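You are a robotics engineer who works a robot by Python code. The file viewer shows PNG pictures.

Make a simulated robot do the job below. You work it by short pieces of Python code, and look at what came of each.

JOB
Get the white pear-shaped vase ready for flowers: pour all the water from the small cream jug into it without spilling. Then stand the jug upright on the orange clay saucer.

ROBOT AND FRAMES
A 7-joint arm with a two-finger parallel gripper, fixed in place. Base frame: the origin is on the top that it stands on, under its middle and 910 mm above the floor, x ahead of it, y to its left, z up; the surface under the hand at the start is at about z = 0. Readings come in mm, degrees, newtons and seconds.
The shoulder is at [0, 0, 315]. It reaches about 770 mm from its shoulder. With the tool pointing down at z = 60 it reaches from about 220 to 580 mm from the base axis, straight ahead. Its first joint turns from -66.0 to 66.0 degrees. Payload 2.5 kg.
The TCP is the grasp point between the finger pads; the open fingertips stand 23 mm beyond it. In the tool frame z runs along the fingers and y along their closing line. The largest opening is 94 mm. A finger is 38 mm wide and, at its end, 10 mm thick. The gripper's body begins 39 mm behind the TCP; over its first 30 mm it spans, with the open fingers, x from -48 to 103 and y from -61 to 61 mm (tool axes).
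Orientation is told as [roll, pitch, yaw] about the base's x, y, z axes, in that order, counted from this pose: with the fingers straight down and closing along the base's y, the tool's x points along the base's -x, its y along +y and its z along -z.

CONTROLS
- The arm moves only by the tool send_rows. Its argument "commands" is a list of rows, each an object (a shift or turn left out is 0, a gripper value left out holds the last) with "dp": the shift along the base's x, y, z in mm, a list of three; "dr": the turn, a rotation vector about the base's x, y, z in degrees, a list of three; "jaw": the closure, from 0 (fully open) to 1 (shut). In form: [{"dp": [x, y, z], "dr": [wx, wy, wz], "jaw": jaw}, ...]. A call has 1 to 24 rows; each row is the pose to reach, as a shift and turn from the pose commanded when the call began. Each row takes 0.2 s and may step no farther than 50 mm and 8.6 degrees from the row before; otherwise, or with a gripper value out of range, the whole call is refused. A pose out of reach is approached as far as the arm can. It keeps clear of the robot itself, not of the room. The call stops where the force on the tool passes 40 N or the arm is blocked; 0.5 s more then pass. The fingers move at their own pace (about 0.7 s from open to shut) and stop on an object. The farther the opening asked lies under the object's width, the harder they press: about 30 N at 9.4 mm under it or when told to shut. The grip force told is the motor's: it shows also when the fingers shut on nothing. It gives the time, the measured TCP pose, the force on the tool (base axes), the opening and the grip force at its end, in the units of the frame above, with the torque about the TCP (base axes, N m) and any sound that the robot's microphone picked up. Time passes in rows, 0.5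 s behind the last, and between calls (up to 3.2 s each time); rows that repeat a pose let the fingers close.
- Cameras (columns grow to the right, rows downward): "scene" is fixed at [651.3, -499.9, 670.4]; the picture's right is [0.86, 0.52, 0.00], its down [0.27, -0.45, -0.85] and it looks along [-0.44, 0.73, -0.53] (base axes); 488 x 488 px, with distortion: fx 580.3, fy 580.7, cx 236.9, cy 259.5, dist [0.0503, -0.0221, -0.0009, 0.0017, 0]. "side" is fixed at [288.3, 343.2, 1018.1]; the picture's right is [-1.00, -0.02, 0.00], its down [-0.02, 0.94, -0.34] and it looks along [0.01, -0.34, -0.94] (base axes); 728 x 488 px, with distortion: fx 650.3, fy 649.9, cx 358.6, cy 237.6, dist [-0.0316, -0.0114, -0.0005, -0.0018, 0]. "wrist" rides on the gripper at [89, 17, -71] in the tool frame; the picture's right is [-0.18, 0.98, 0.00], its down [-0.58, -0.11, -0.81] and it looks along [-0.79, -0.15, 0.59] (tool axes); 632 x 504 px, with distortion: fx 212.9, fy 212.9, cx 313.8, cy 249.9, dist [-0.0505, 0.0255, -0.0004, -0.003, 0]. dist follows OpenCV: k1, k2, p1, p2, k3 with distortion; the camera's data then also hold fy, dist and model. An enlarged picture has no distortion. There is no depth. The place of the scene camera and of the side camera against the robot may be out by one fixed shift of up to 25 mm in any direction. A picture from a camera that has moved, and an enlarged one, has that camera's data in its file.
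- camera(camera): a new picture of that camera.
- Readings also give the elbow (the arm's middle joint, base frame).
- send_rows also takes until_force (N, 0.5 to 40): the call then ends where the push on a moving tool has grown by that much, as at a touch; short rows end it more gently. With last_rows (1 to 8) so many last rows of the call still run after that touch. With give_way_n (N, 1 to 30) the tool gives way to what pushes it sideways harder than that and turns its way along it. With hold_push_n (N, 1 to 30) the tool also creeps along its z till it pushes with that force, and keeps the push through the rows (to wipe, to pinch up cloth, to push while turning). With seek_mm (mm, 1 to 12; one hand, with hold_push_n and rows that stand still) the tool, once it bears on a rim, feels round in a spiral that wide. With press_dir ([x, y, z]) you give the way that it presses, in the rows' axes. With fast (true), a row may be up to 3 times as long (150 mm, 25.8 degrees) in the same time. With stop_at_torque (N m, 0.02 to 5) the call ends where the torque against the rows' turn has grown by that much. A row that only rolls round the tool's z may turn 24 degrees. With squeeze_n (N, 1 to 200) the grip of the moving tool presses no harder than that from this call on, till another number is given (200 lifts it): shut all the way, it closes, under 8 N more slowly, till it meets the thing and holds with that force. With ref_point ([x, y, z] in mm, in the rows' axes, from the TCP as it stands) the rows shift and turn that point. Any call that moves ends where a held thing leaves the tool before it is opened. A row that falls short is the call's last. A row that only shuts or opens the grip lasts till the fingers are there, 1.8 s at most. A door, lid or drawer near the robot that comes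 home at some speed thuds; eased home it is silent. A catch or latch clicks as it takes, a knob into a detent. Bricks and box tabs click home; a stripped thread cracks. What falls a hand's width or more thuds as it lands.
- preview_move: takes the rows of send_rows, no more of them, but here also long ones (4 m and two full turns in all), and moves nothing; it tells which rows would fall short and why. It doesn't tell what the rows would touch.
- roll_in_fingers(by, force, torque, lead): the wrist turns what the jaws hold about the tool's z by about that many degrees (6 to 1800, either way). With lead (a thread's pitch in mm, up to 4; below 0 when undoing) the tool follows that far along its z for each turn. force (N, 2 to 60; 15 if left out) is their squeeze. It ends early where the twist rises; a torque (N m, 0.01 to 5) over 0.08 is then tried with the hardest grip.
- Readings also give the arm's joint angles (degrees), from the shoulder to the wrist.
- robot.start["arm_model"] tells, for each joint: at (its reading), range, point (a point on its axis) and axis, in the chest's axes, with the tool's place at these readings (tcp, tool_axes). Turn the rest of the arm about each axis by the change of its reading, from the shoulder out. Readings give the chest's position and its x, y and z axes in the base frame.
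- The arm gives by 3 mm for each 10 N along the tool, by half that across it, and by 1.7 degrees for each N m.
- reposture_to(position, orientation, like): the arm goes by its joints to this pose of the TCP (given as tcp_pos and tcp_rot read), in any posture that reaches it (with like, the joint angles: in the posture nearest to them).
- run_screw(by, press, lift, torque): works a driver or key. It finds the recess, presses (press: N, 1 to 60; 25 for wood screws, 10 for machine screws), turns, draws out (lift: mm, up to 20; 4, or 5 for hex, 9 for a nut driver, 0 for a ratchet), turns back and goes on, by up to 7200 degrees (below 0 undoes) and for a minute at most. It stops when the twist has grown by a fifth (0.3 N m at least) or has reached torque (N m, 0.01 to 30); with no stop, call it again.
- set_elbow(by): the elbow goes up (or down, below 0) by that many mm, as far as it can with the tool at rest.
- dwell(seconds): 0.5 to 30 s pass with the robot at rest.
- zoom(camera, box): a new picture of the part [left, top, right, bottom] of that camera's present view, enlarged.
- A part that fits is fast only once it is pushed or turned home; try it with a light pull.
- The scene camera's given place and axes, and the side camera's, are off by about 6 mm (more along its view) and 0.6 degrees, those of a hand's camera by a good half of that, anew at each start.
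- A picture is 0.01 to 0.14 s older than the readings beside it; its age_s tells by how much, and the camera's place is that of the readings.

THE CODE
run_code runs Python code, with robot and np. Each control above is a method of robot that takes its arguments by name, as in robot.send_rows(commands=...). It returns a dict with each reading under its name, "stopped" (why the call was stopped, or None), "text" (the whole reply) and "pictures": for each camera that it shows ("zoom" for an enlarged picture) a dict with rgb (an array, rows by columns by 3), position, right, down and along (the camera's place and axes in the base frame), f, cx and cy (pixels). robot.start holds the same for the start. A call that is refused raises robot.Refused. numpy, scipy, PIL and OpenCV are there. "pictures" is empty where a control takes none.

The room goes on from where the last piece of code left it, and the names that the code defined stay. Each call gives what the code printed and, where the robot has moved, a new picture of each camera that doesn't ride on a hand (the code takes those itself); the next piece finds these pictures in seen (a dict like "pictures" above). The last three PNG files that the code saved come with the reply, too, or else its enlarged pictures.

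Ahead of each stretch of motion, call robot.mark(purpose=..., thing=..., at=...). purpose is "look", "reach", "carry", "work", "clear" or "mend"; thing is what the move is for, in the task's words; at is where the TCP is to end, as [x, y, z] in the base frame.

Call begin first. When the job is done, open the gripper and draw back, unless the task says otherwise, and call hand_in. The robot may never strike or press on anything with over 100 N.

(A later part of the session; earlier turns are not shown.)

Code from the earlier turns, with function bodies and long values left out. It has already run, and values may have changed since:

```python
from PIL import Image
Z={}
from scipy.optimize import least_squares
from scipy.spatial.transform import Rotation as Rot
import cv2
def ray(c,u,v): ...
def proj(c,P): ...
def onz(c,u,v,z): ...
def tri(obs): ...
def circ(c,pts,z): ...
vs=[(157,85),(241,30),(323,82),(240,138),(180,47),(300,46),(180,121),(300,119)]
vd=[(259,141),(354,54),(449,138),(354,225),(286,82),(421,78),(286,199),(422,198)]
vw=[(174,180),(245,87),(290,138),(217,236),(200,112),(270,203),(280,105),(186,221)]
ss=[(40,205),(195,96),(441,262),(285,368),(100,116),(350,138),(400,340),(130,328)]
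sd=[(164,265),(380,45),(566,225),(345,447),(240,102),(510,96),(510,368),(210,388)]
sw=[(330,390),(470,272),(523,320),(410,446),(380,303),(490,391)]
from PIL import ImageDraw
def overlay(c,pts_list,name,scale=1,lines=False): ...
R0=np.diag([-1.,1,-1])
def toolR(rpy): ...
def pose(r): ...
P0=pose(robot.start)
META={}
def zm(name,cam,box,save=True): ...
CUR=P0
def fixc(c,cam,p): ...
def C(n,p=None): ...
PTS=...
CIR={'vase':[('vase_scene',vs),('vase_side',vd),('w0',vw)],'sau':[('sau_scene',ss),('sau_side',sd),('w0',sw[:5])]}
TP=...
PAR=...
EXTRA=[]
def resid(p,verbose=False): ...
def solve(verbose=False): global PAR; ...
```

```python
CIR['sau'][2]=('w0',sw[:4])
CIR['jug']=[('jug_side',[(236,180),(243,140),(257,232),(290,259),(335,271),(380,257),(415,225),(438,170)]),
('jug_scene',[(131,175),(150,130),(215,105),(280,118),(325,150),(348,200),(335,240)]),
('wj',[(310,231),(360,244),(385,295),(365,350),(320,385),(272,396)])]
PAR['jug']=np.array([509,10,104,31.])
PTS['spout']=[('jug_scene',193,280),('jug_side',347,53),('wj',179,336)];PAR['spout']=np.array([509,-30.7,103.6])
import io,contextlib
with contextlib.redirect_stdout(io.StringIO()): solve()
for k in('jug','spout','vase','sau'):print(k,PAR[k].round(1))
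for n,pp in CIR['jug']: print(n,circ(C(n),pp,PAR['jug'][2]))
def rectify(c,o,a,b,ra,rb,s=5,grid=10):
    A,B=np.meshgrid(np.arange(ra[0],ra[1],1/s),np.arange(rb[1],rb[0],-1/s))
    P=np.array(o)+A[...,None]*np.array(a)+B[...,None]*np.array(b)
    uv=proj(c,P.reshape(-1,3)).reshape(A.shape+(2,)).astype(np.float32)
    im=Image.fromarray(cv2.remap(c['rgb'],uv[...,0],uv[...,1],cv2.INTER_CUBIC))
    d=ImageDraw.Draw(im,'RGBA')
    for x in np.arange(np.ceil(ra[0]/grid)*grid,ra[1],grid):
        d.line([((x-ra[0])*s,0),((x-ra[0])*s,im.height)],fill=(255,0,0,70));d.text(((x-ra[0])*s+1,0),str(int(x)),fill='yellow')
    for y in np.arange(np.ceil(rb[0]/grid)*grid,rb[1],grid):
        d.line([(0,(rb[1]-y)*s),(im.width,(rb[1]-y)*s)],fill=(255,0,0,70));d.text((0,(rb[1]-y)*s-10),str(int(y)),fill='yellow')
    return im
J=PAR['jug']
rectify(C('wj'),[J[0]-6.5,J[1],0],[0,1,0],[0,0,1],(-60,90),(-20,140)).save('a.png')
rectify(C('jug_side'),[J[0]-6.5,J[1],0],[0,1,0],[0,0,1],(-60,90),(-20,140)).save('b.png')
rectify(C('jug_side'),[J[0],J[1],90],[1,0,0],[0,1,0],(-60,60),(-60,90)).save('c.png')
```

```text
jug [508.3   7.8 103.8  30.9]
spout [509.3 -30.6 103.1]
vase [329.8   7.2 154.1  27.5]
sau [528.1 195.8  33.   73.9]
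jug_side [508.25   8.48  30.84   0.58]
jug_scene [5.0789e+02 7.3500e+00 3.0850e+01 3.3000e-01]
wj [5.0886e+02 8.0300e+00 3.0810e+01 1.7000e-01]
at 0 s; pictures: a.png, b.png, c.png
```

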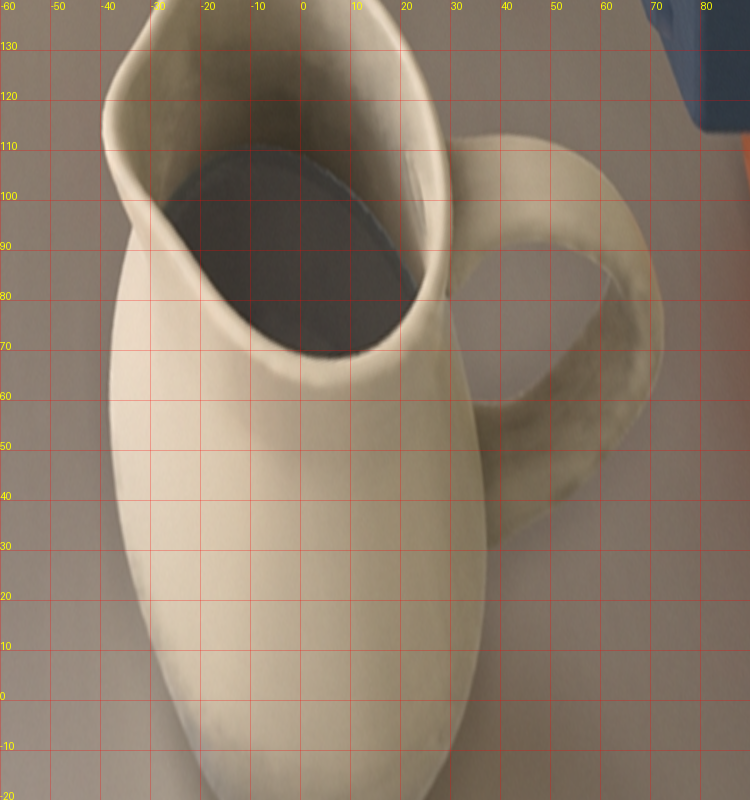

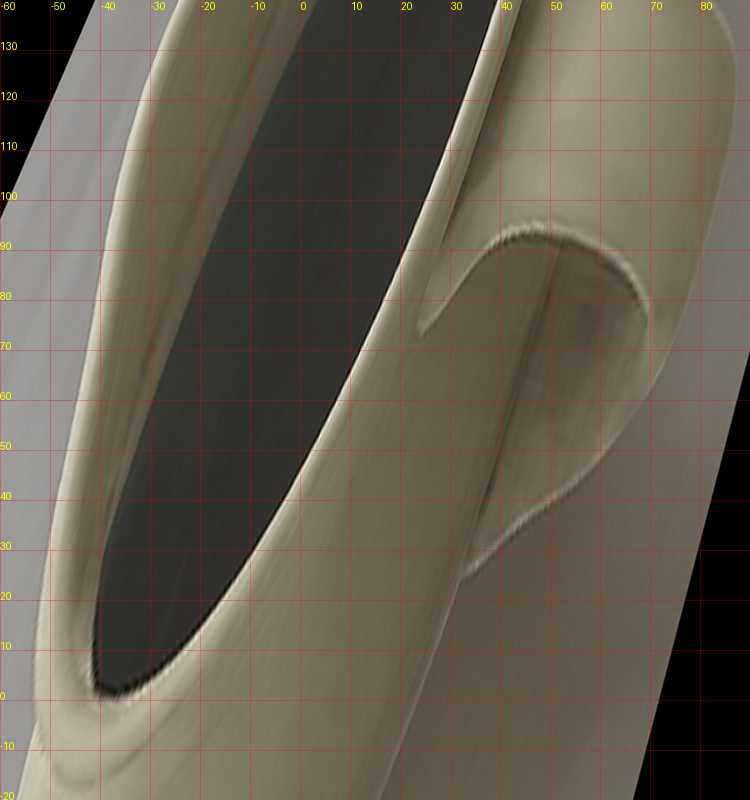

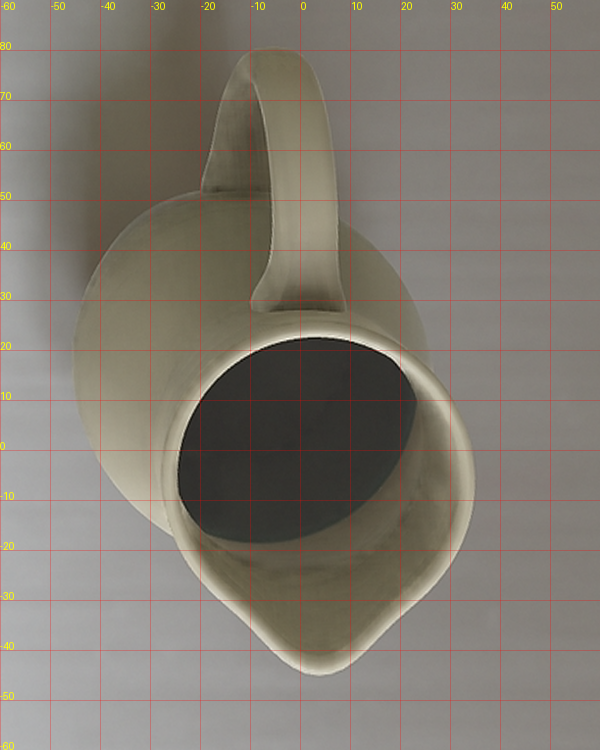

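```python
W=[('jug_side',[(290,172),(310,152),(340,136),(375,130),(405,134)]),('jug_scene',[(175,227),(210,223),(250,229),(285,246)]),('wj',[(225,312),(260,317),(300,306),(335,280),(350,260)])]
def f(x): return np.concatenate([[np.linalg.norm(onz(C(n),u,v,x[0])[:2]-J[:2])-x[1] for u,v in pp] for n,pp in W])
s=least_squares(f,[60,30]);print('water',s.x,s.fun.round(1))
for z in (50,55,60,65,70,75): print(z,(f([z,0])).round(1))
th=np.linspace(0,2*np.pi,73)
def rings(c,prof): return [np.c_[c[0]+r*np.cos(th),c[1]+r*np.sin(th),np.full_like(th,z)] for z,r in prof]
# silhouette rays: each gives an upper bound r(z); the profile is their lower envelope
def env(c0,obs,zs):
    out=[]
    for z in zs:
        out.append([min(np.linalg.norm(onz(C(n),u,v,z)[:2]-c0[:2]) for u,v in pp) for n,pp in obs])
    return np.c_[zs,np.array(out)].round(1)
sil=[('jug_scene',[(131,212),(122,235),(110,262),(100,290),(95,320),(98,355),(108,385),(120,415),(132,440),(160,464),(190,477),(222,481)]),
('jug_scene',[(335,255),(339,285),(344,315),(346,345),(341,375),(328,405),(305,437),(285,462),(255,477)]),
('wj',[(188,297),(172,270),(164,235),(168,200),(180,165),(200,132),(230,108),(265,99),(300,107),(335,128),(360,158),(370,190),(371,225)]),
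('jug_side',[(440,141),(465,165),(483,195),(490,235),(480,280),(455,318),(420,342),(290,315),(265,280)])]
print(env(J,sil,np.arange(-10,105,5)))
V=PAR['vase']
silv=[('vase_scene',[(165,115),(174,141),(160,165),(140,200),(122,245),(108,290),(100,330),(106,370),(120,402),(140,437),(180,466),(240,479)]),
('vase_scene',[(317,110),(309,137),(325,162),(348,198),(368,248),(383,290),(392,328),(385,365),(371,400),(352,435),(310,465)])]
print(env(V,silv,np.arange(-10,155,10)))
# saucer floor
for z in (0,5,10,15): print(z,circ(C('sau_scene'),[(73,235),(100,185),(150,160),(200,154),(270,168),(330,195),(375,238),(391,290)],z),circ(C('sau_side'),[(217,265),(250,165),(310,112),(385,92),(470,115),(535,230),(490,353),(365,411),(270,375)],z))
```

```text
water [50.3548816  33.60003447] [-0.3 -0.   0.1  0.1 -0.1 -0.  -0.   0.1 -0.4 -0.4  0.   0.2  0.3  0.4]
50 [33.4 33.8 33.9 33.8 33.6 33.9 33.9 34.  33.5 33.3 33.8 34.1 34.2 34.2]
55 [31.4 31.6 31.7 31.9 32.1 30.  29.4 29.5 29.5 30.9 30.6 30.7 31.3 31.8]
60 [29.3 29.4 29.5 30.  30.6 26.4 25.  25.  25.7 28.6 27.5 27.3 28.5 29.7]
65 [27.4 27.2 27.4 28.1 29.3 23.  20.7 20.5 22.1 26.4 24.4 24.  25.9 27.7]
70 [25.4 25.  25.2 26.3 28.  20.2 16.5 16.1 19.  24.6 21.4 20.6 23.4 26. ]
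75 [23.5 22.8 23.  24.6 26.8 18.1 12.5 11.7 16.6 23.1 18.5 17.3 21.2 24.7]
[[-10.   14.1  18.2  19.   20.9]
 [ -5.   17.8  20.3  21.5  22.7]
 [  0.   21.4  22.8  24.   24.4]
 [  5.   25.   25.7  26.4  26.2]
 [ 10.   28.8  28.8  28.8  28. ]
 [ 15.   30.8  30.4  30.4  29.7]
 [ 20.   32.6  31.8  32.1  31.4]
 [ 25.   33.9  33.6  33.9  33.2]
 [ 30.   35.6  34.9  35.1  34.6]
 [ 35.   36.8  36.   36.2  35.9]
 [ 40.   37.3  36.5  37.1  36.8]
 [ 45.   37.1  36.4  36.9  36.8]
 [ 50.   36.6  35.7  36.3  36.3]
 [ 55.   35.4  34.7  35.   35.4]
 [ 60.   34.7  33.5  33.9  34.5]
 [ 65.   33.3  32.3  33.2  33.7]
 [ 70.   32.3  31.6  32.7  33.1]
 [ 75.   31.6  30.3  32.5  32.6]
 [ 80.   30.4  29.3  32.7  32.2]
 [ 85.   29.9  29.1  33.1  32. ]
 [ 90.   30.   29.5  33.8  31.8]
 [ 95.   30.9  30.6  34.8  31.9]
 [100.   32.3  32.3  36.1  32.1]]
[[-10.   27.1  31.2]
 [  0.   35.6  37.4]
 [ 10.   44.1  44.5]
 [ 20.   48.3  48.4]
 [ 30.   51.3  51.4]
 [ 40.   52.3  53.1]
 [ 50.   50.1  50.5]
 [ 60.   48.5  48.3]
 [ 70.   44.9  45. ]
 [ 80.   42.7  43.9]
 [ 90.   38.5  39.1]
 [100.   35.1  35.3]
 [110.   29.7  30.2]
 [120.   25.2  25.7]
 [130.   22.8  23.2]
 [140.   25.5  25.9]
 [150.   27.4  27.5]]
0 [5.2505e+02 2.1041e+02 6.1100e+01 4.3000e-01] [5.3125e+02 1.9350e+02 6.0430e+01 2.5000e-01]
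5 [5.2607e+02 2.0508e+02 6.0640e+01 4.3000e-01] [5.3009e+02 1.9422e+02 6.0130e+01 2.5000e-01]
10 [5.2709e+02 1.9976e+02 6.0190e+01 4.2000e-01] [5.2893e+02 1.9493e+02 5.9830e+01 2.5000e-01]
15 [5.2810e+02 1.9443e+02 5.9730e+01 4.2000e-01] [5.2778e+02 1.9565e+02 5.9530e+01 2.5000e-01]
at 0 s; pictures: none, as the robot has not moved
```

```python
from scipy.spatial.transform import Slerp
CMD=[P0[0].copy(),P0[1].copy()]
def rv(v): return Rot.from_rotvec(np.radians(v)).as_matrix()
def rvec(R): return np.degrees(Rot.from_matrix(R).as_rotvec())
def rpy(R): return Rot.from_matrix(R@R0.T).as_euler('xyz',degrees=True)
def mkrows(path,base=None):
    p0,Rb=base or CMD;rows=[]
    for q in path:
        r={'dp':[float(x) for x in q[0]-p0],'dr':[float(x) for x in rvec(q[1]@Rb.T)]}
        if len(q)>2 and q[2] is not None: r['jaw']=float(q[2])
        rows.append(r)
    return rows
def steps(path):
    pp=[CMD]+list(path)
    return np.array([[np.linalg.norm(b[0]-a[0]),np.linalg.norm(rvec(b[1]@a[1].T))] for a,b in zip(pp,pp[1:])])
LOG=[]
def go(path,quiet=False,**kw):
    global CUR
    r=robot.send_rows(commands=mkrows(path),**kw);LOG.append(r)
    CUR=pose(r)
    if r['stopped']: CMD[0],CMD[1]=CUR[0].copy(),CUR[1].copy()
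    else: CMD[0],CMD[1]=path[-1][0].copy(),path[-1][1].copy()
    if not quiet: print(r['text'])
    return r
def ease(n,a=0.3):
    t=(np.arange(2000)+.5)/2000;v=np.sin(np.pi/2*np.minimum(1,np.minimum(t,1-t)/a))**2
    s=np.r_[0,np.cumsum(v)]/v.sum();return np.interp(np.arange(1,n+1)/n,np.linspace(0,1,2001),s)
def slerp(Ra,Rb,s): return rv(s*rvec(Rb@Ra.T))@Ra
AL=35
RG=rv([0,0,0.7])@rv([-(90-AL),0,0])@rv([0,0,90])@R0
print(RG.round(3))
G=np.array([J[0]-0.5,J[1]+65,J[2]-26])
PRE=G+[0,28,42]
path=[(CMD[0]+(PRE-CMD[0])*s+np.array([0,12,10])*4*s*(1-s),slerp(CMD[1],RG,s),0.42*s) for s in ease(20,.25)]
print(steps(path).max(0))
print(robot.preview_move(commands=mkrows(path+[(G,RG)]))['text'])
lip=np.array([J[0],J[1]-38,J[2]]);L=RG.T@(lip-G)
allp=[(PRE,RG),(G,RG),(G+[0,0,60],RG)]
for a in (30,60,80,100,115,130,90,40):
    R=rv([a,0,0])@RG;allp.append((V[:3]+[0,8,15]-R@L,R))
R=rv([0,0,45])@RG;S=PAR['sau']
allp.append((np.array([S[0],S[1],60])+rv([0,0,45])@[0,65,78],R));allp.append((np.array([S[0],S[1],10])+rv([0,0,45])@[0,65,78],R))
pv=robot.preview_move(commands=mkrows(allp));print(pv)
```

```text
[[ 0.007 -1.     0.01 ]
 [-0.574 -0.012 -0.819]
 [ 0.819 -0.    -0.574]]
[27.5713314   6.86371113]
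every row is in reach
{'stopped': None, 'text': 'every row is in reach', 'every row is in reach': '', 'pictures': {}}
at 0 s; pictures: scene, side
```

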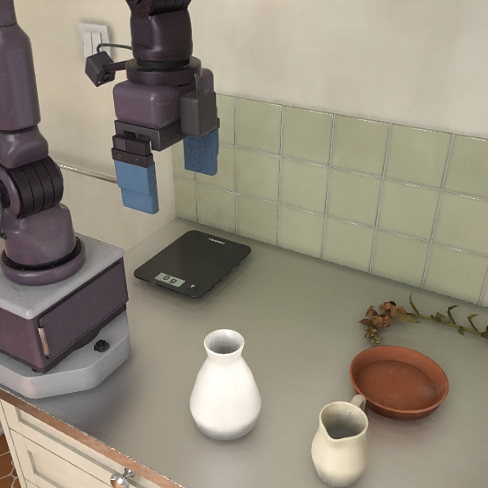

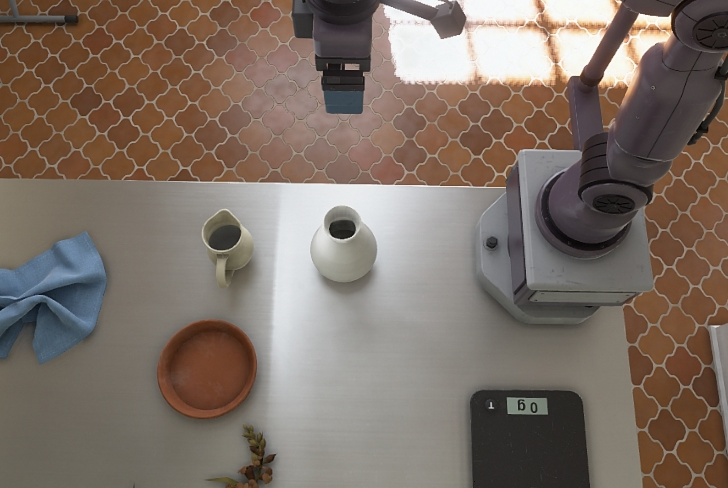

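```python
robot.mark(purpose='reach',thing='small cream jug',at=G.round(1).tolist())
r=go(path)
print(CMD[0],rpy(CMD[1]))
def cam(name,c,save=True,scale=2):
    z=robot.camera(camera=c)['pictures'][c];Z[name]=z;META[name]=(c,CUR)
    if save:
        im=Image.fromarray(z['rgb']);im.resize((im.width*scale,im.height*scale),Image.LANCZOS).save(name+'.png')
    return z
def around(name,c,P,w,h=None,save=True):
    z=cam('_'+c,c,False);u,v=proj(C('_'+c),P)[0];H,Wd=z['rgb'].shape[:2]
    h=h or w*H/Wd
    l=min(max(u-w/2,0),Wd-w);t=min(max(v-h/2,0),H-h)
    return zm(name,c,[l,t,l+w,t+h],save)
cam('w1','wrist')
around('p1_scene','scene',PRE,130);around('p1_side','side',PRE,180)
```

```text
clock: 4.5
tcp_pos: [508.5, 100.8, 119.0]
tcp_rot: [0.2, 55.1, 90.9]
wrist_force: [-0.1, 0.3, -0.2]
wrist_torque: [0.03, -0.01, -0.03]
opening: 53.9
grasp_force: 0.0
joint angles: [-23.1, 75.8, 5.4, 48.4, -53.1, 89.5, -47.6]
elbow: [275.9, 118.8, 362.8]
joints allow a turn about the tool's z of: [230.0, -130.0]
chest position: [0.4, 0.2, 315.8]
chest axes: [[1.0, 0.0, 0.0], [0.0, 1.0, 0.0], [0.0, 0.0, 1.0]]
[507.77478343 100.80808513 119.77304231] [1.27222187e-14 5.50000000e+01 9.07000000e+01]
at 4 s; pictures: scene, side, w1.png, p1_scene.png, p1_side.png
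```

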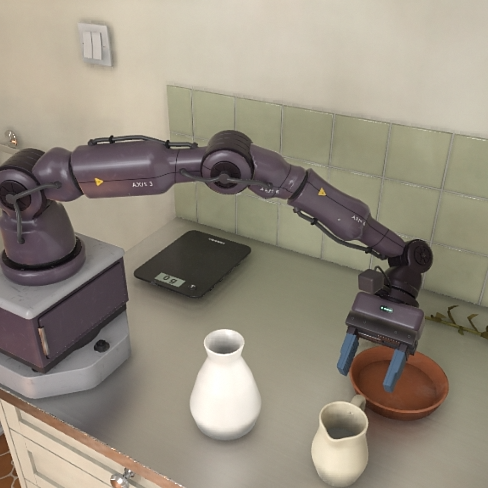

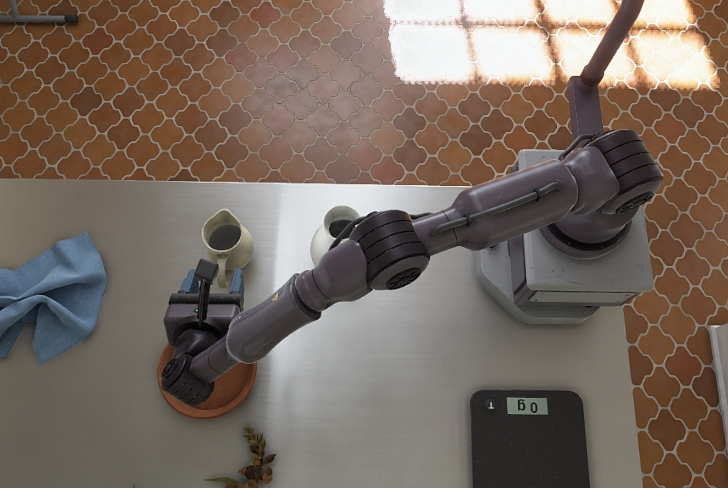

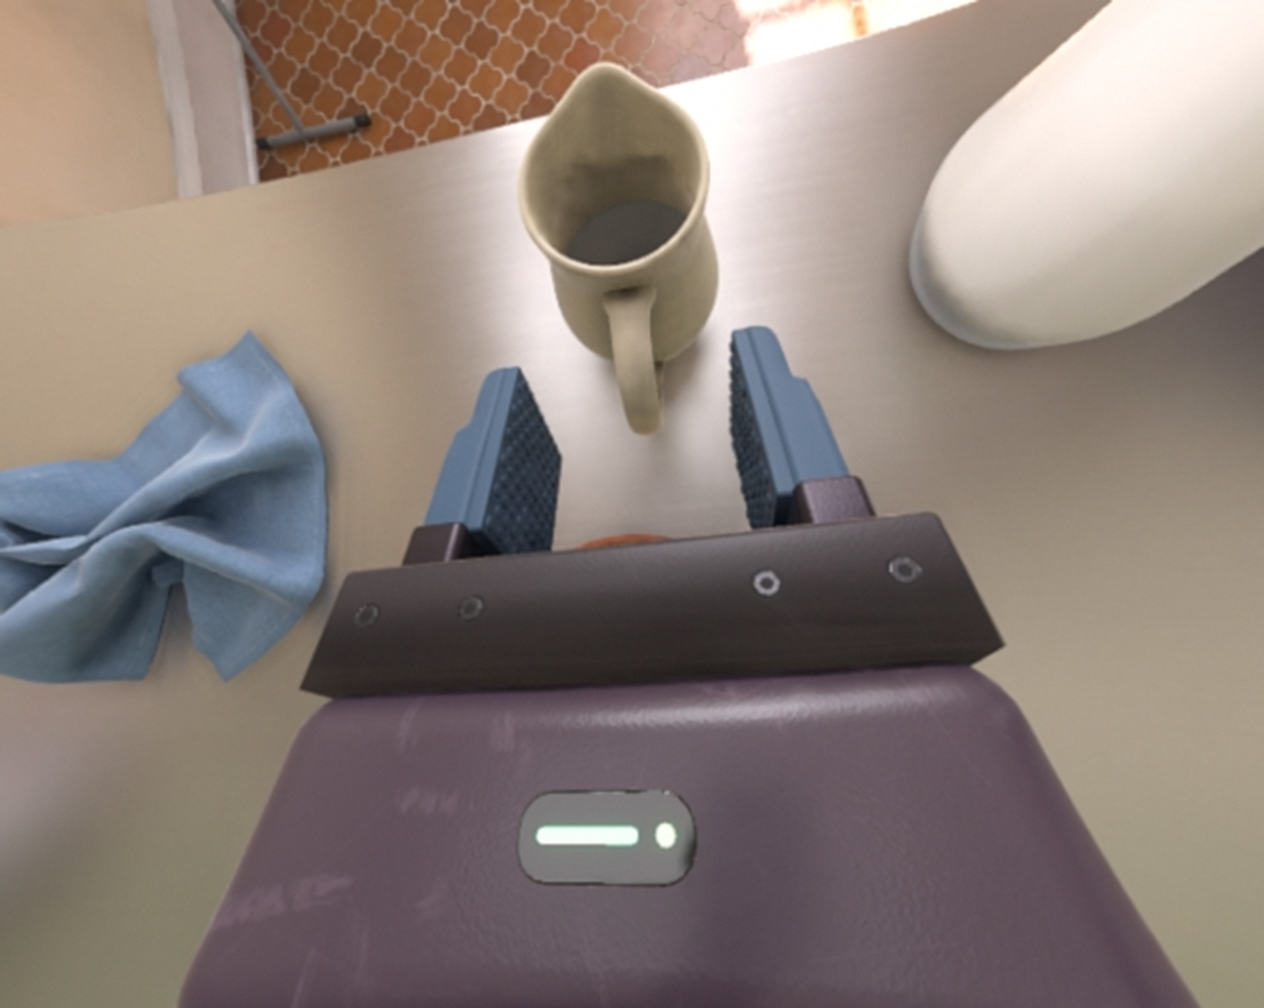

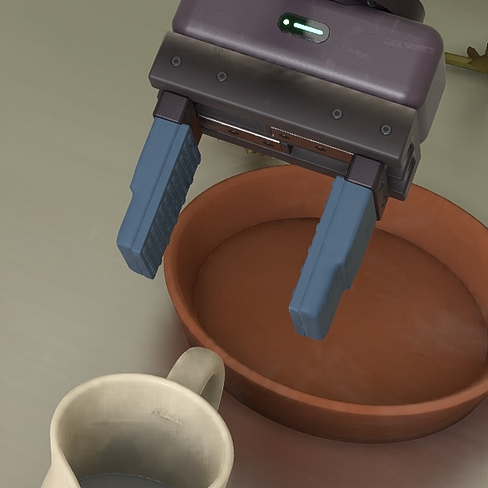

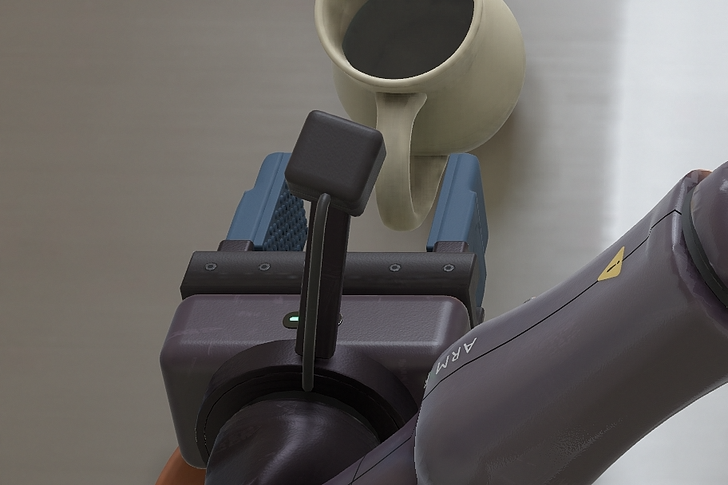

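```python
TP+=[('p1_scene',176,62,'s1',1,1),('p1_scene',222,76,'s2',1,1),('p1_scene',337,113,'s2',1,-1),('p1_scene',386,129,'s1',1,-1),
('p1_side',211,267,'s1',1,-1),('p1_side',265,266,'s2',1,-1),('p1_side',395,267,'s2',1,1),('p1_side',448,268,'s1',1,1)]
for n,u,v,k,sx,sy in TP[-8:]:
    t,R=META[n][1];print((proj(C(n),t+R@(PAR[k]*[sx,sy,1]))[0]-[u,v]).round(1))
solve()
J=PAR['jug'];V=PAR['vase']
zm('w1j','wrist',[200,22,440,222])
overlay(C('w1j'),rings(J,[(J[2],J[3])])+[[PAR['spout'],PAR['spout']+[0,-3,0]]],'a.png',2,True)
```

```text
[5.  8.4]
[4.5 9.7]
[ 4.8 10.7]
[ 4.6 10.5]
[-1.5  6.7]
[-2.2  7.9]
[-1.9  7.8]
[-1.7  7.2]
cost 22.675636112390194 214
shift [10.5  -2.4  -1.69] [3.2 3.9 4.3]
scene [-0.44 -0.42 -9.93 -0.43 -0.13  0.41] [3.1 3.6 4.8 0.2 0.1 0.1]
side [-0.71  1.37  4.5   0.1   0.11  0.24] [3.2 3.8 4.5 0.2 0.1 0.1]
wrist [-1.66  6.81  3.47  0.14  0.12  0.5 ] [0.2 0.5 0.7 0.1 0.1 0.1]
tip [18.75 47.83 23.15] [0.3 0.3 0.5]
fs [ 10.04  62.44 -32.44] [0.3 0.7 0.8]
s1 [ 26.5   39.29 -48.23] [0.5 0.3 0.6]
s2 [ 26.65  21.56 -48.23] [0.5 0.3 0.6]
cb [ 25.97  47.31 -39.35] [0.3 0.4 0.6]
ct [ 26.22  46.79 -58.39] [0.5 0.5 0.6]
vase [329.38   7.71 150.63  27.76] [0.5 0.5 0.8 0.2]
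sau [529.86 198.32  27.1   74.78] [0.6 1.  1.3 0.3]
leaf [521.55 357.57  21.32] [0.7 1.1 1.4]
sep [417.2  315.75  10.25] [0.7 1.1 1.5]
leaf2 [486.   410.72  45.26] [0.9 1.7 1.7]
sep2 [475.37 293.65  10.97] [0.7 1.  1.5]
sep3 [443.4  285.23   3.06] [0.7 1.  1.4]
d1 [ 19.2  232.52  18.86] [1.4 1.4 2.1]
d2 [ 19.03 256.66  18.86] [1.5 1.4 2.1]
d3 [ 79.19 256.27  18.84] [1.3 1.3 2.1]
d4 [ 79.01 232.41  18.84] [1.3 1.3 2.1]
bolt [97.88 -1.55 56.33] [1.5 1.2 2.1]
jug [509.79   8.23  99.14  31.28] [0.6 0.8 1.1 0.4]
spout [510.81 -30.61  98.49] [0.7 0.7 1.1]
at 4 s; pictures: w1j.png, a.png
```

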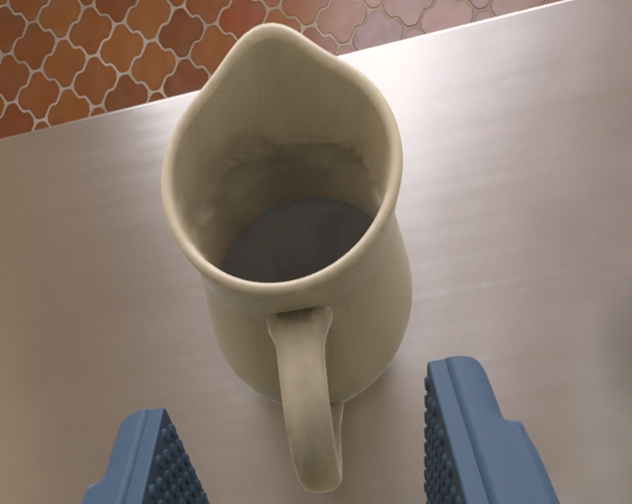

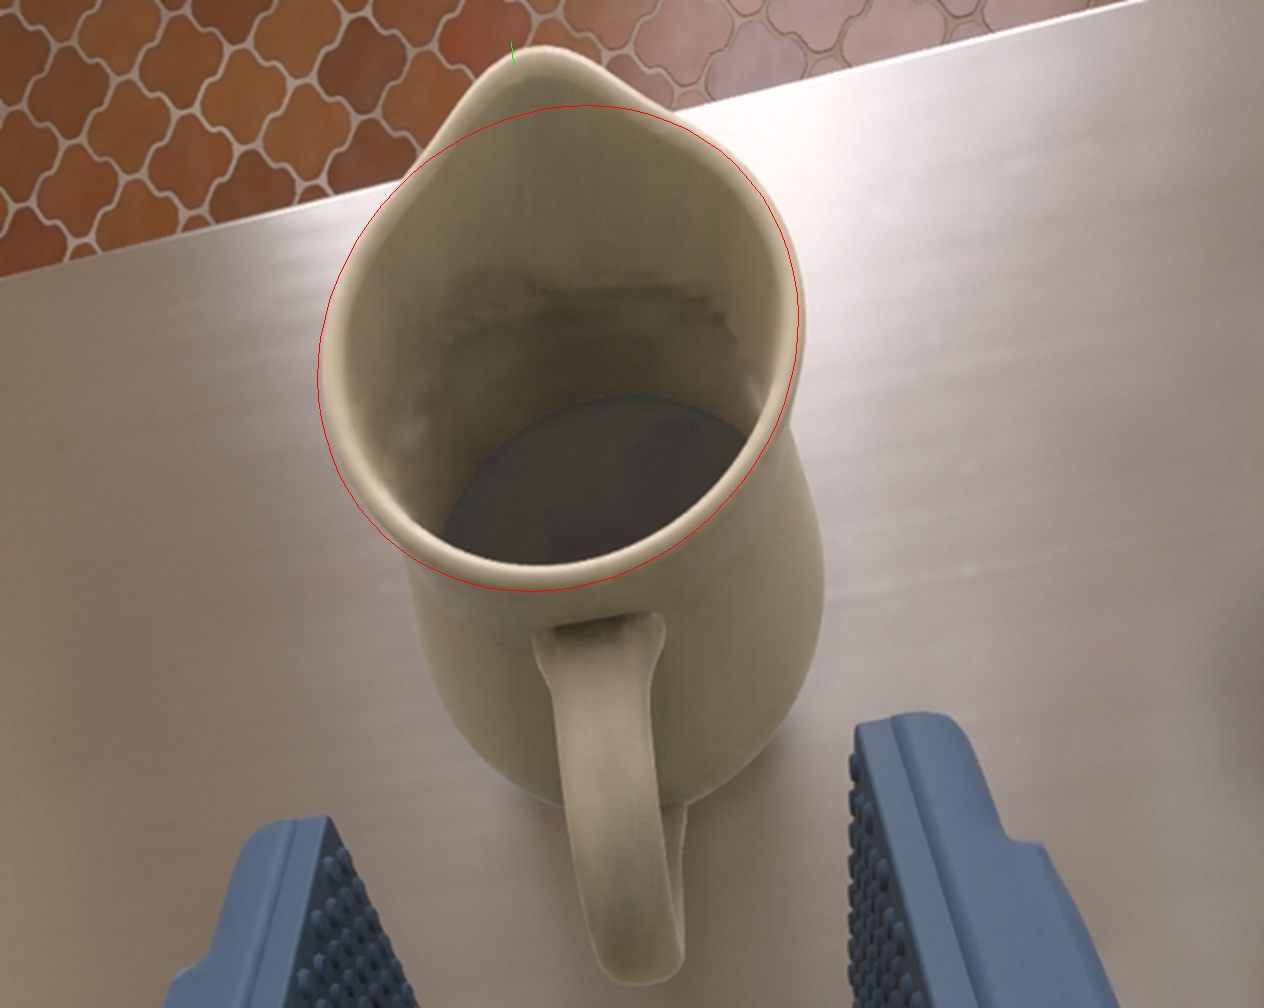

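```python
CIR['jug'].append(('w1j',[(162,180),(170,228),(205,275),(265,293),(330,280),(385,225),(402,160),(385,97),(172,132)]))
PTS['spout'].append(('w1j',268,24))
PTS['hlow']=[('w1j',344,401),('jug_side',396,348),('wj',368,170)];PAR['hlow']=np.array([500,44,28.])
with contextlib.redirect_stdout(io.StringIO()): solve()
J=PAR['jug'];V=PAR['vase']
for k in('jug','spout','vase','sau','hlow'):print(k,PAR[k].round(1))
print(tri([(C('w1j'),266,320),(C('jug_side'),307,275)]),tri([(C('w1j'),333,312),(C('jug_side'),371,276)]))
def hcat(ims,name):
    W=sum(i.width for i in ims);o=Image.new('RGB',(W,max(i.height for i in ims)));x=0
    for i in ims:o.paste(i,(x,0));x+=i.width
    o.save(name)
hcat([rectify(C(n),[J[0],J[1],J[2]],[1,0,0],[0,1,0],(-40,40),(-50,40)) for n in('w1j','jug_side','wj')],'a.png')
hcat([rectify(C(n),[J[0],J[1],z],[1,0,0],[0,1,0],(-25,25),(20,85),6) for n,z in(('w1j',89),('jug_side',89),('w1j',72),('jug_side',66))],'b.png')
rectify(C('wj'),[J[0]-6,J[1],0],[0,1,0],[0,0,1],(-10,90),(0,120)).save('c.png')
```

```text
jug [509.3   8.   99.2  31.3]
spout [509.7 -31.1  99.2]
vase [329.2   7.5 150.8  27.7]
sau [529.5 197.9  27.1  74.7]
hlow [499.8  45.2  32.1]
(array([518.3,  38. ,  85.7]), [0.3, 0.3]) (array([499.5,  36.5,  81.1]), [0.3, 0.3])
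at 4 s; pictures: a.png, b.png, c.png
```

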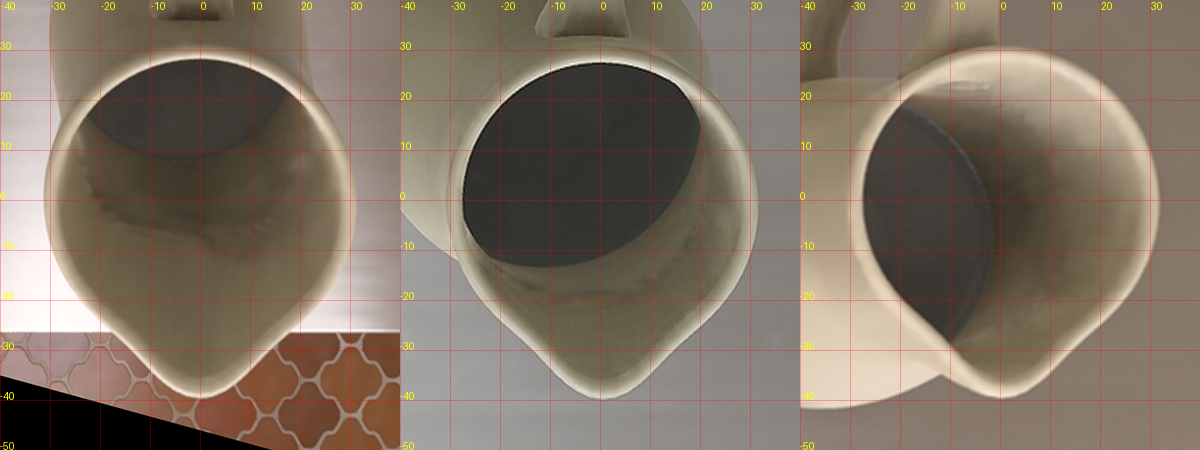

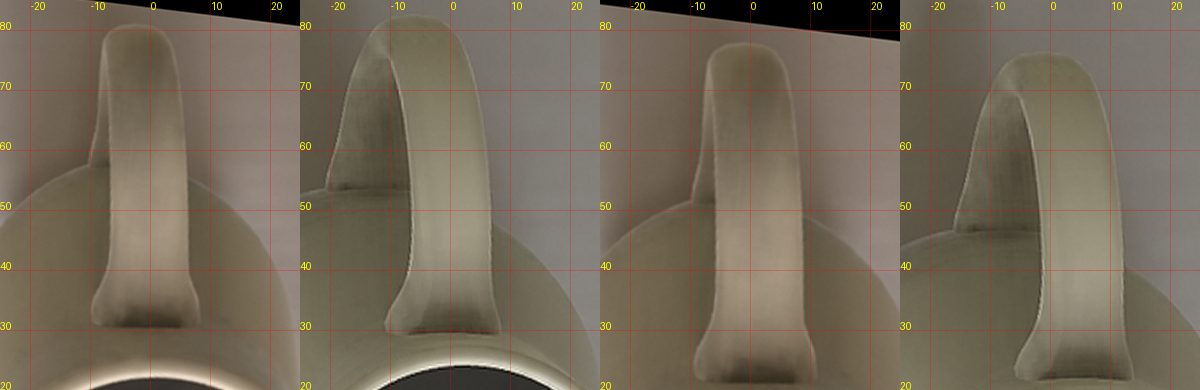

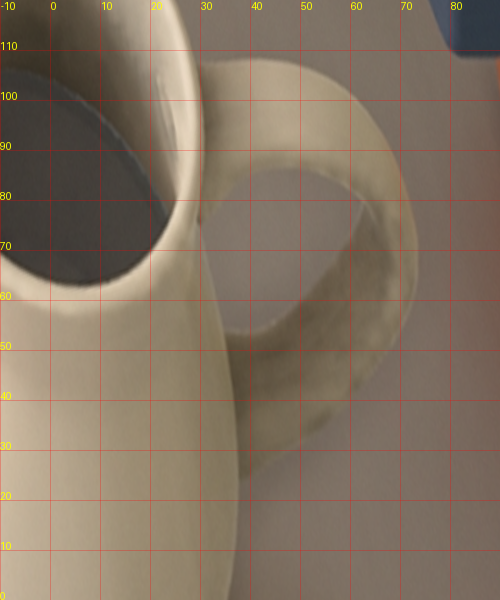

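```python
RG=rv([0,0,0.3])@rv([-(90-AL),0,0])@rv([0,0,90])@R0
G=np.array([508.3,73,73.])
p0,Ra=CMD[0].copy(),CMD[1].copy()
path=[(p0+(G-p0)*s,slerp(Ra,RG,s),0.42+0.25*s) for s in ease(7,.45)]+[(G,RG,1.0)]*2
r=go(path)
print(CMD[0],rpy(CMD[1]))
zm('w2j','wrist',[170,0,470,240])
around('p2_scene','scene',G,130);around('p2_side','side',G,180)
```

```text
clock: 6.8
tcp_pos: [510.0, 72.3, 71.9]
tcp_rot: [0.0, 55.2, 90.2]
wrist_force: [-0.6, -0.2, 0.6]
mean force: [-0.54, -0.71, 0.17]
wrist_torque: [-0.01, -0.09, -0.02]
opening: 12.4
grasp_force: 30.3
joint angles: [-20.9, 80.9, 4.1, 47.7, -53.6, 85.0, -45.6]
elbow: [278.6, 107.9, 334.7]
joints allow a turn about the tool's z of: [230.0, -130.0]
chest position: [0.4, 0.2, 315.8]
chest axes: [[1.0, 0.0, 0.0], [0.0, 1.0, 0.0], [0.0, 0.0, 1.0]]
[508.3  73.   73. ] [-2.54444375e-14  5.50000000e+01  9.03000000e+01]
at 7 s; pictures: scene, side, w2j.png, p2_scene.png, p2_side.png
```

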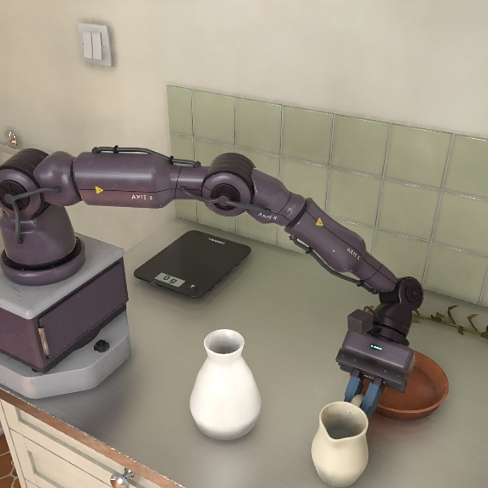

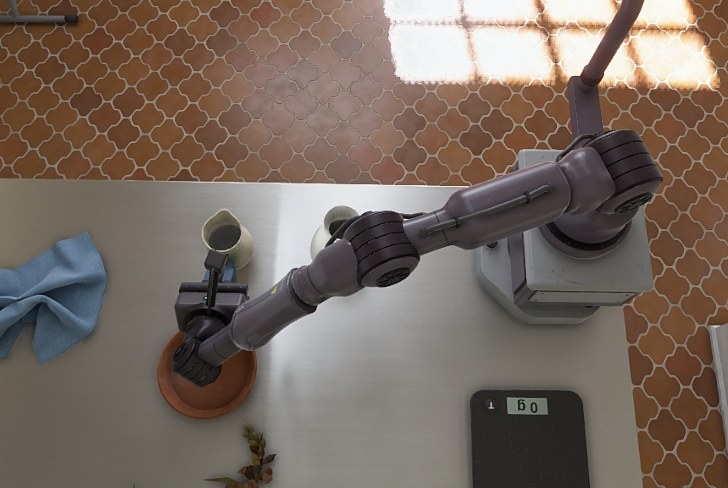

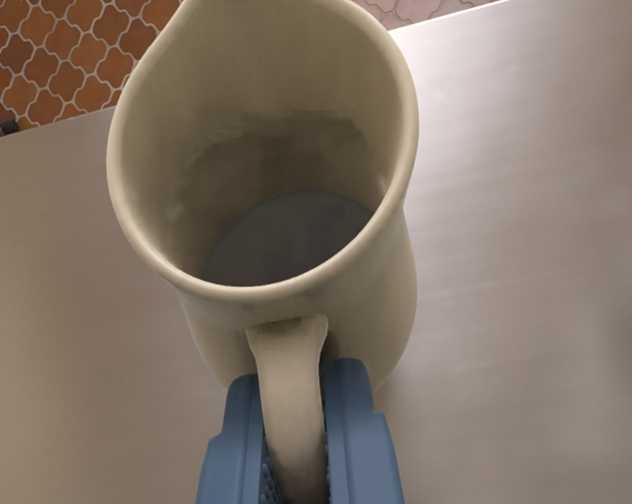

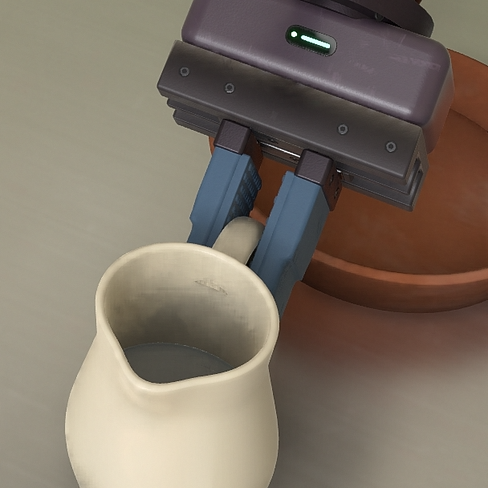

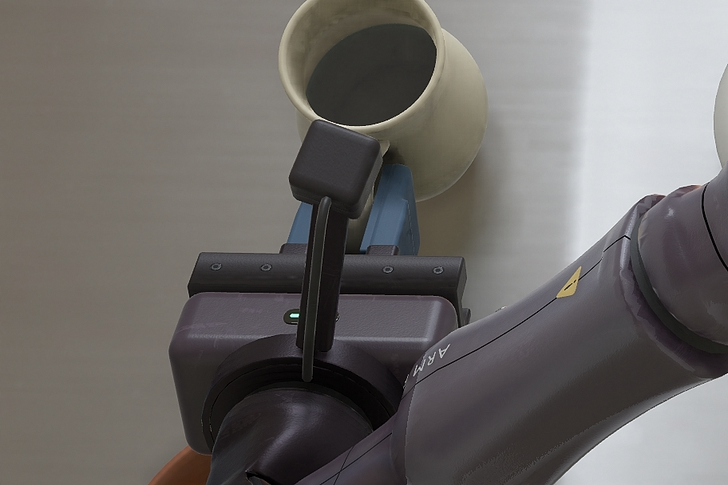

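```python
GRASP=CUR
TP+=[('p2_scene',184,71,'s1',1,1),('p2_scene',229,88,'s2',1,1),('p2_scene',343,129,'s2',1,-1),('p2_scene',391,147,'s1',1,-1),
('p2_side',216,266,'s1',1,-1),('p2_side',266,267,'s2',1,-1),('p2_side',388,269,'s2',1,1),('p2_side',438,270,'s1',1,1)]
with contextlib.redirect_stdout(io.StringIO()): solve()
J=PAR['jug'];V=PAR['vase']
for k in('jug','spout','vase','sau'):print(k,PAR[k].round(1))
s=least_squares(f,[60,30]);print('water',s.x);WL=s.x[0]
print(env(J,sil,np.arange(-10,100,5)).T)
print(env(V,silv,np.arange(-10,155,10)).T)
print('vase inner rim',circ(C('vase_side'),[(265,141),(354,58),(444,138),(354,219)],V[2]))
for z in (120,125,130,135):print('neck',z,circ(C('vase_side'),[(291,170),(310,128),(356,111),(400,128),(421,168)],z))
for z in (4,7,10): print(z,circ(C('sau_scene'),[(73,235),(100,185),(150,160),(200,154),(270,168),(330,195),(375,238),(391,290)],z),circ(C('sau_side'),[(217,265),(250,165),(310,112),(385,92),(470,115),(535,230),(490,353),(365,411),(270,375)],z))
hcat([rectify(C(n),[J[0],J[1],J[2]],[1,0,0],[0,1,0],(-40,40),(-50,40)) for n in('w2j','p2_side','p2_scene')],'a.png')
```

```text
jug [509.4   8.   99.1  31.3]
spout [509.9 -31.2  99.2]
vase [329.4   7.5 150.5  27.7]
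sau [529.8 198.   26.8  74.7]
water [45.15856119 33.81914697]
[[-10.   -5.    0.    5.   10.   15.   20.   25.   30.   35.   40.   45.
   50.   55.   60.   65.   70.   75.   80.   85.   90.   95. ]
 [ 18.9  22.5  26.2  29.6  31.3  33.   34.3  36.1  37.1  37.5  37.2  36.8
   35.5  34.8  33.4  32.4  31.7  30.5  29.9  30.   30.8  32.3]
 [ 21.2  23.8  26.8  29.9  31.1  32.6  34.5  35.6  36.8  37.2  37.   36.2
   35.3  34.1  32.9  32.2  30.9  30.   29.7  30.1  31.2  32.9]
 [ 22.2  24.6  27.1  29.1  30.7  32.4  34.2  35.4  36.4  37.4  37.4  36.9
   35.6  34.5  33.8  33.3  33.1  33.2  33.5  34.1  35.1  36.2]
 [ 23.5  25.3  27.1  28.8  30.5  32.2  33.9  35.2  36.6  37.3  37.1  36.6
   35.6  34.7  34.   33.4  32.8  32.5  32.2  32.1  32.1  32.3]]
[[-10.    0.   10.   20.   30.   40.   50.   60.   70.   80.   90.  100.
  110.  120.  130.  140.  150. ]
 [ 32.2  40.7  48.2  50.5  52.8  52.6  49.9  47.7  44.3  41.8  37.4  32.9
   28.9  23.9  23.6  25.9  29.3]
 [ 34.7  41.5  47.5  50.5  52.6  52.   50.1  46.8  44.6  41.8  38.   33.1
   29.4  24.3  23.9  26.3  29.6]]
vase inner rim [329.22   7.34  25.72   0.47]
neck 120 [3.2963e+02 6.4500e+00 1.9630e+01 1.5000e-01]
neck 125 [3.2946e+02 8.3200e+00 1.9520e+01 1.5000e-01]
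neck 130 [3.293e+02 1.020e+01 1.941e+01 1.500e-01]
neck 135 [3.2913e+02 1.2070e+01 1.9300e+01 1.5000e-01]
4 [5.2889e+02 2.0146e+02 6.0850e+01 4.4000e-01] [5.3048e+02 1.9722e+02 6.0480e+01 2.5000e-01]
7 [5.2950e+02 1.9829e+02 6.0580e+01 4.4000e-01] [5.2979e+02 1.9765e+02 6.0300e+01 2.5000e-01]
10 [5.3011e+02 1.9511e+02 6.0300e+01 4.4000e-01] [5.2911e+02 1.9808e+02 6.0120e+01 2.5000e-01]
at 7 s; pictures: a.png
```

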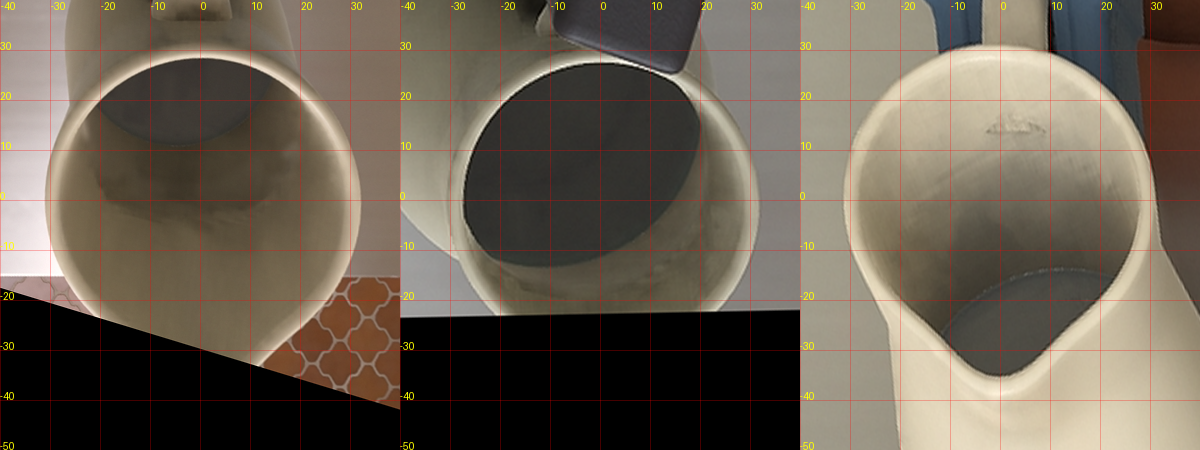

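```python
pz=[0,5,10,20,30,37,45,55,65,75,82,90,100];pr=[26,29.3,31,34.2,36.7,37.3,36.5,34.3,32.2,30,29.3,29.8,31.3]
def rout(z,ph): return np.interp(z,pz,pr)+8.3*np.clip((z-78)/22,0,1)**1.6*np.exp(-(ph/0.33)**2)
g=np.mgrid[-38:38.1:1,-42:38.1:1,4.5:100:1].reshape(3,-1).T
ph=np.arctan2(g[:,0],-g[:,1]);ins=g[np.hypot(g[:,0],g[:,1])<rout(g[:,2],ph)-2.7]
VOL=(ins[:,2]<WL).sum()/1000;print('water ml',VOL)
zz=np.arange(37,100.1,1);floorline=np.c_[0*zz,-(rout(zz,0)-2.7),zz]
for a in range(55,116,3):
    up=rv([a,0,0])[2];h=(floorline@up).max();hl=floorline[-1]@up
    print(a,round(((ins@up)<h).sum()/1000,1),round(((ins@up)<hl).sum()/1000,1),end=' | ')
PH,ZZ=np.meshgrid(np.linspace(-np.pi,np.pi,91),np.arange(0,100.1,2));RR=rout(ZZ,PH)
JS=np.c_[(RR*np.sin(PH)).ravel(),(-RR*np.cos(PH)).ravel(),ZZ.ravel()]
LIP=np.array([0.3,-38,100.])
vz=np.arange(0,150.6,.5);vr=np.interp(vz,[0,10,20,33,50,70,90,110,123,150.5],[40,47.5,50.5,52.8,50,44.5,37.7,29,22,27.7])
from scipy.spatial import cKDTree
VT=cKDTree(np.c_[vr,vz])
def clear(o,Rj):
    Q=JS@Rj.T+o;q=np.c_[np.linalg.norm(Q[:,:2]-V[:2],axis=1),Q[:,2]]
    d=VT.query(q)[0];inside=(q[:,1]<150.5)&(q[:,0]<np.interp(q[:,1],vz,vr))
    return np.where(inside,-d,d).min()
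print()
for a in (40,50,55,60,65,70,75,80,85,90,95,100,105,110,120):
    Rj=rv([a,0,0]);print(a,[[round(clear(V[:3]+[0,dy,dz]-Rj@LIP,Rj),1) for dz in (8,12,16,20)] for dy in (4,10)])
```

```text
water ml 131.137
55 131.7 131.3 | 58 116.2 114.0 | 61 101.0 96.2 | 64 86.8 79.3 | 67 73.5 63.4 | 70 61.6 48.9 | 73 51.1 35.6 | 76 41.3 23.7 | 79 32.8 14.0 | 82 24.8 6.2 | 85 17.7 1.3 | 88 11.8 0.0 | 91 7.5 0.0 | 94 4.5 0.0 | 97 2.9 0.0 | 100 2.4 0.0 | 103 4.0 0.0 | 106 7.3 0.0 | 109 11.3 0.0 | 112 16.0 0.0 | 115 21.5 0.0 | 
40 [[np.float64(-5.6), np.float64(-1.8), np.float64(0.2), np.float64(1.7)], [np.float64(0.2), np.float64(2.5), np.float64(4.8), np.float64(6.8)]]
50 [[np.float64(0.2), np.float64(1.7), np.float64(4.2), np.float64(6.6)], [np.float64(3.0), np.float64(6.2), np.float64(8.9), np.float64(11.4)]]
55 [[np.float64(1.1), np.float64(4.0), np.float64(6.6), np.float64(9.3)], [np.float64(4.7), np.float64(8.0), np.float64(11.0), np.float64(13.7)]]
60 [[np.float64(3.2), np.float64(6.1), np.float64(9.0), np.float64(12.0)], [np.float64(6.4), np.float64(9.9), np.float64(13.1), np.float64(16.0)]]
65 [[np.float64(5.1), np.float64(8.3), np.float64(11.5), np.float64(14.7)], [np.float64(8.0), np.float64(11.7), np.float64(15.1), np.float64(18.3)]]
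70 [[np.float64(7.3), np.float64(10.6), np.float64(14.0), np.float64(17.4)], [np.float64(9.6), np.float64(13.6), np.float64(17.2), np.float64(20.6)]]
75 [[np.float64(9.4), np.float64(12.9), np.float64(16.5), np.float64(20.0)], [np.float64(11.1), np.float64(15.1), np.float64(19.1), np.float64(22.8)]]
80 [[np.float64(11.6), np.float64(15.3), np.float64(18.9), np.float64(22.6)], [np.float64(12.6), np.float64(16.5), np.float64(20.4), np.float64(24.2)]]
85 [[np.float64(13.7), np.float64(17.5), np.float64(21.4), np.float64(25.2)], [np.float64(13.9), np.float64(17.7), np.float64(21.3), np.float64(24.9)]]
90 [[np.float64(15.9), np.float64(19.8), np.float64(23.7), np.float64(27.6)], [np.float64(15.1), np.float64(18.6), np.float64(22.0), np.float64(25.3)]]
95 [[np.float64(18.1), np.float64(22.0), np.float64(26.0), np.float64(28.9)], [np.float64(16.1), np.float64(19.3), np.float64(22.4), np.float64(25.4)]]
100 [[np.float64(20.2), np.float64(23.4), np.float64(26.1), np.float64(29.0)], [np.float64(16.9), np.float64(19.7), np.float64(22.6), np.float64(25.3)]]
105 [[np.float64(20.8), np.float64(23.4), np.float64(26.1), np.float64(29.0)], [np.float64(17.4), np.float64(20.0), np.float64(22.5), np.float64(25.3)]]
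110 [[np.float64(20.8), np.float64(23.4), np.float64(26.1), np.float64(29.0)], [np.float64(17.8), np.float64(20.1), np.float64(22.5), np.float64(25.2)]]
120 [[np.float64(20.4), np.float64(23.3), np.float64(26.1), np.float64(29.0)], [np.float64(18.1), np.float64(19.9), np.float64(22.3), np.float64(25.1)]]
at 7 s; pictures: none, as the robot has not moved
```

```python
# jug frame in the tool
JT_o=GRASP[1].T@(np.array([J[0],J[1],0])-GRASP[0]);JT_R=GRASP[1].T
def tool_for(o,Rj):
    R=Rj@JT_R.T;return (o-R@JT_o,R)
def jug_of(p): return (p[0]+p[1]@JT_o,p[1]@JT_R)
def pourpose(a,off=np.zeros(3)):
    dy=np.interp(a,[42,52,75,100,125],[14,11,10,7,5]);dz=np.interp(a,[42,52,62,75,90,125],[21,16,12,9,8,8])
    Rj=rv([a,0,0]);return tool_for(V[:3]+[0,dy,dz]+off-Rj@LIP,Rj)
PP=pourpose(42);print(PP[0])
robot.mark(purpose='carry',thing='small cream jug',at=PP[0].round(1).tolist())
p0=CMD[0].copy()
path=[(p0+np.array([-12*s**3,8*s**3,55*s]),RG,1.0) for s in ease(8,.5)]
r=go(path)
zm('w3j','wrist',[170,0,470,240])
a=Z['w2j']['rgb'].mean(2);b=Z['w3j']['rgb'].mean(2)
Image.fromarray(np.dstack([a,b,b]).astype(np.uint8)).save('a.png')
around('p3_scene','scene',CUR[0]+[0,-45,-10],150)
```

```text
[329.63135564 116.37246175 219.08565418]
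clock: 8.6
tcp_pos: [496.8, 81.9, 127.8]
tcp_rot: [0.2, 54.8, 90.4]
wrist_force: [-0.1, 0.4, -3.0]
wrist_torque: [0.22, 0.0, 0.04]
opening: 12.4
grasp_force: 29.6
joint angles: [-21.8, 70.3, 4.4, 58.2, -52.5, 85.9, -44.9]
elbow: [270.2, 109.4, 393.3]
joints allow a turn about the tool's z of: [260.0, -130.0]
chest position: [0.4, 0.2, 315.8]
chest axes: [[1.0, 0.0, 0.0], [0.0, 1.0, 0.0], [0.0, 0.0, 1.0]]
at 9 s; pictures: scene, side, w3j.png, a.png, p3_scene.png
```

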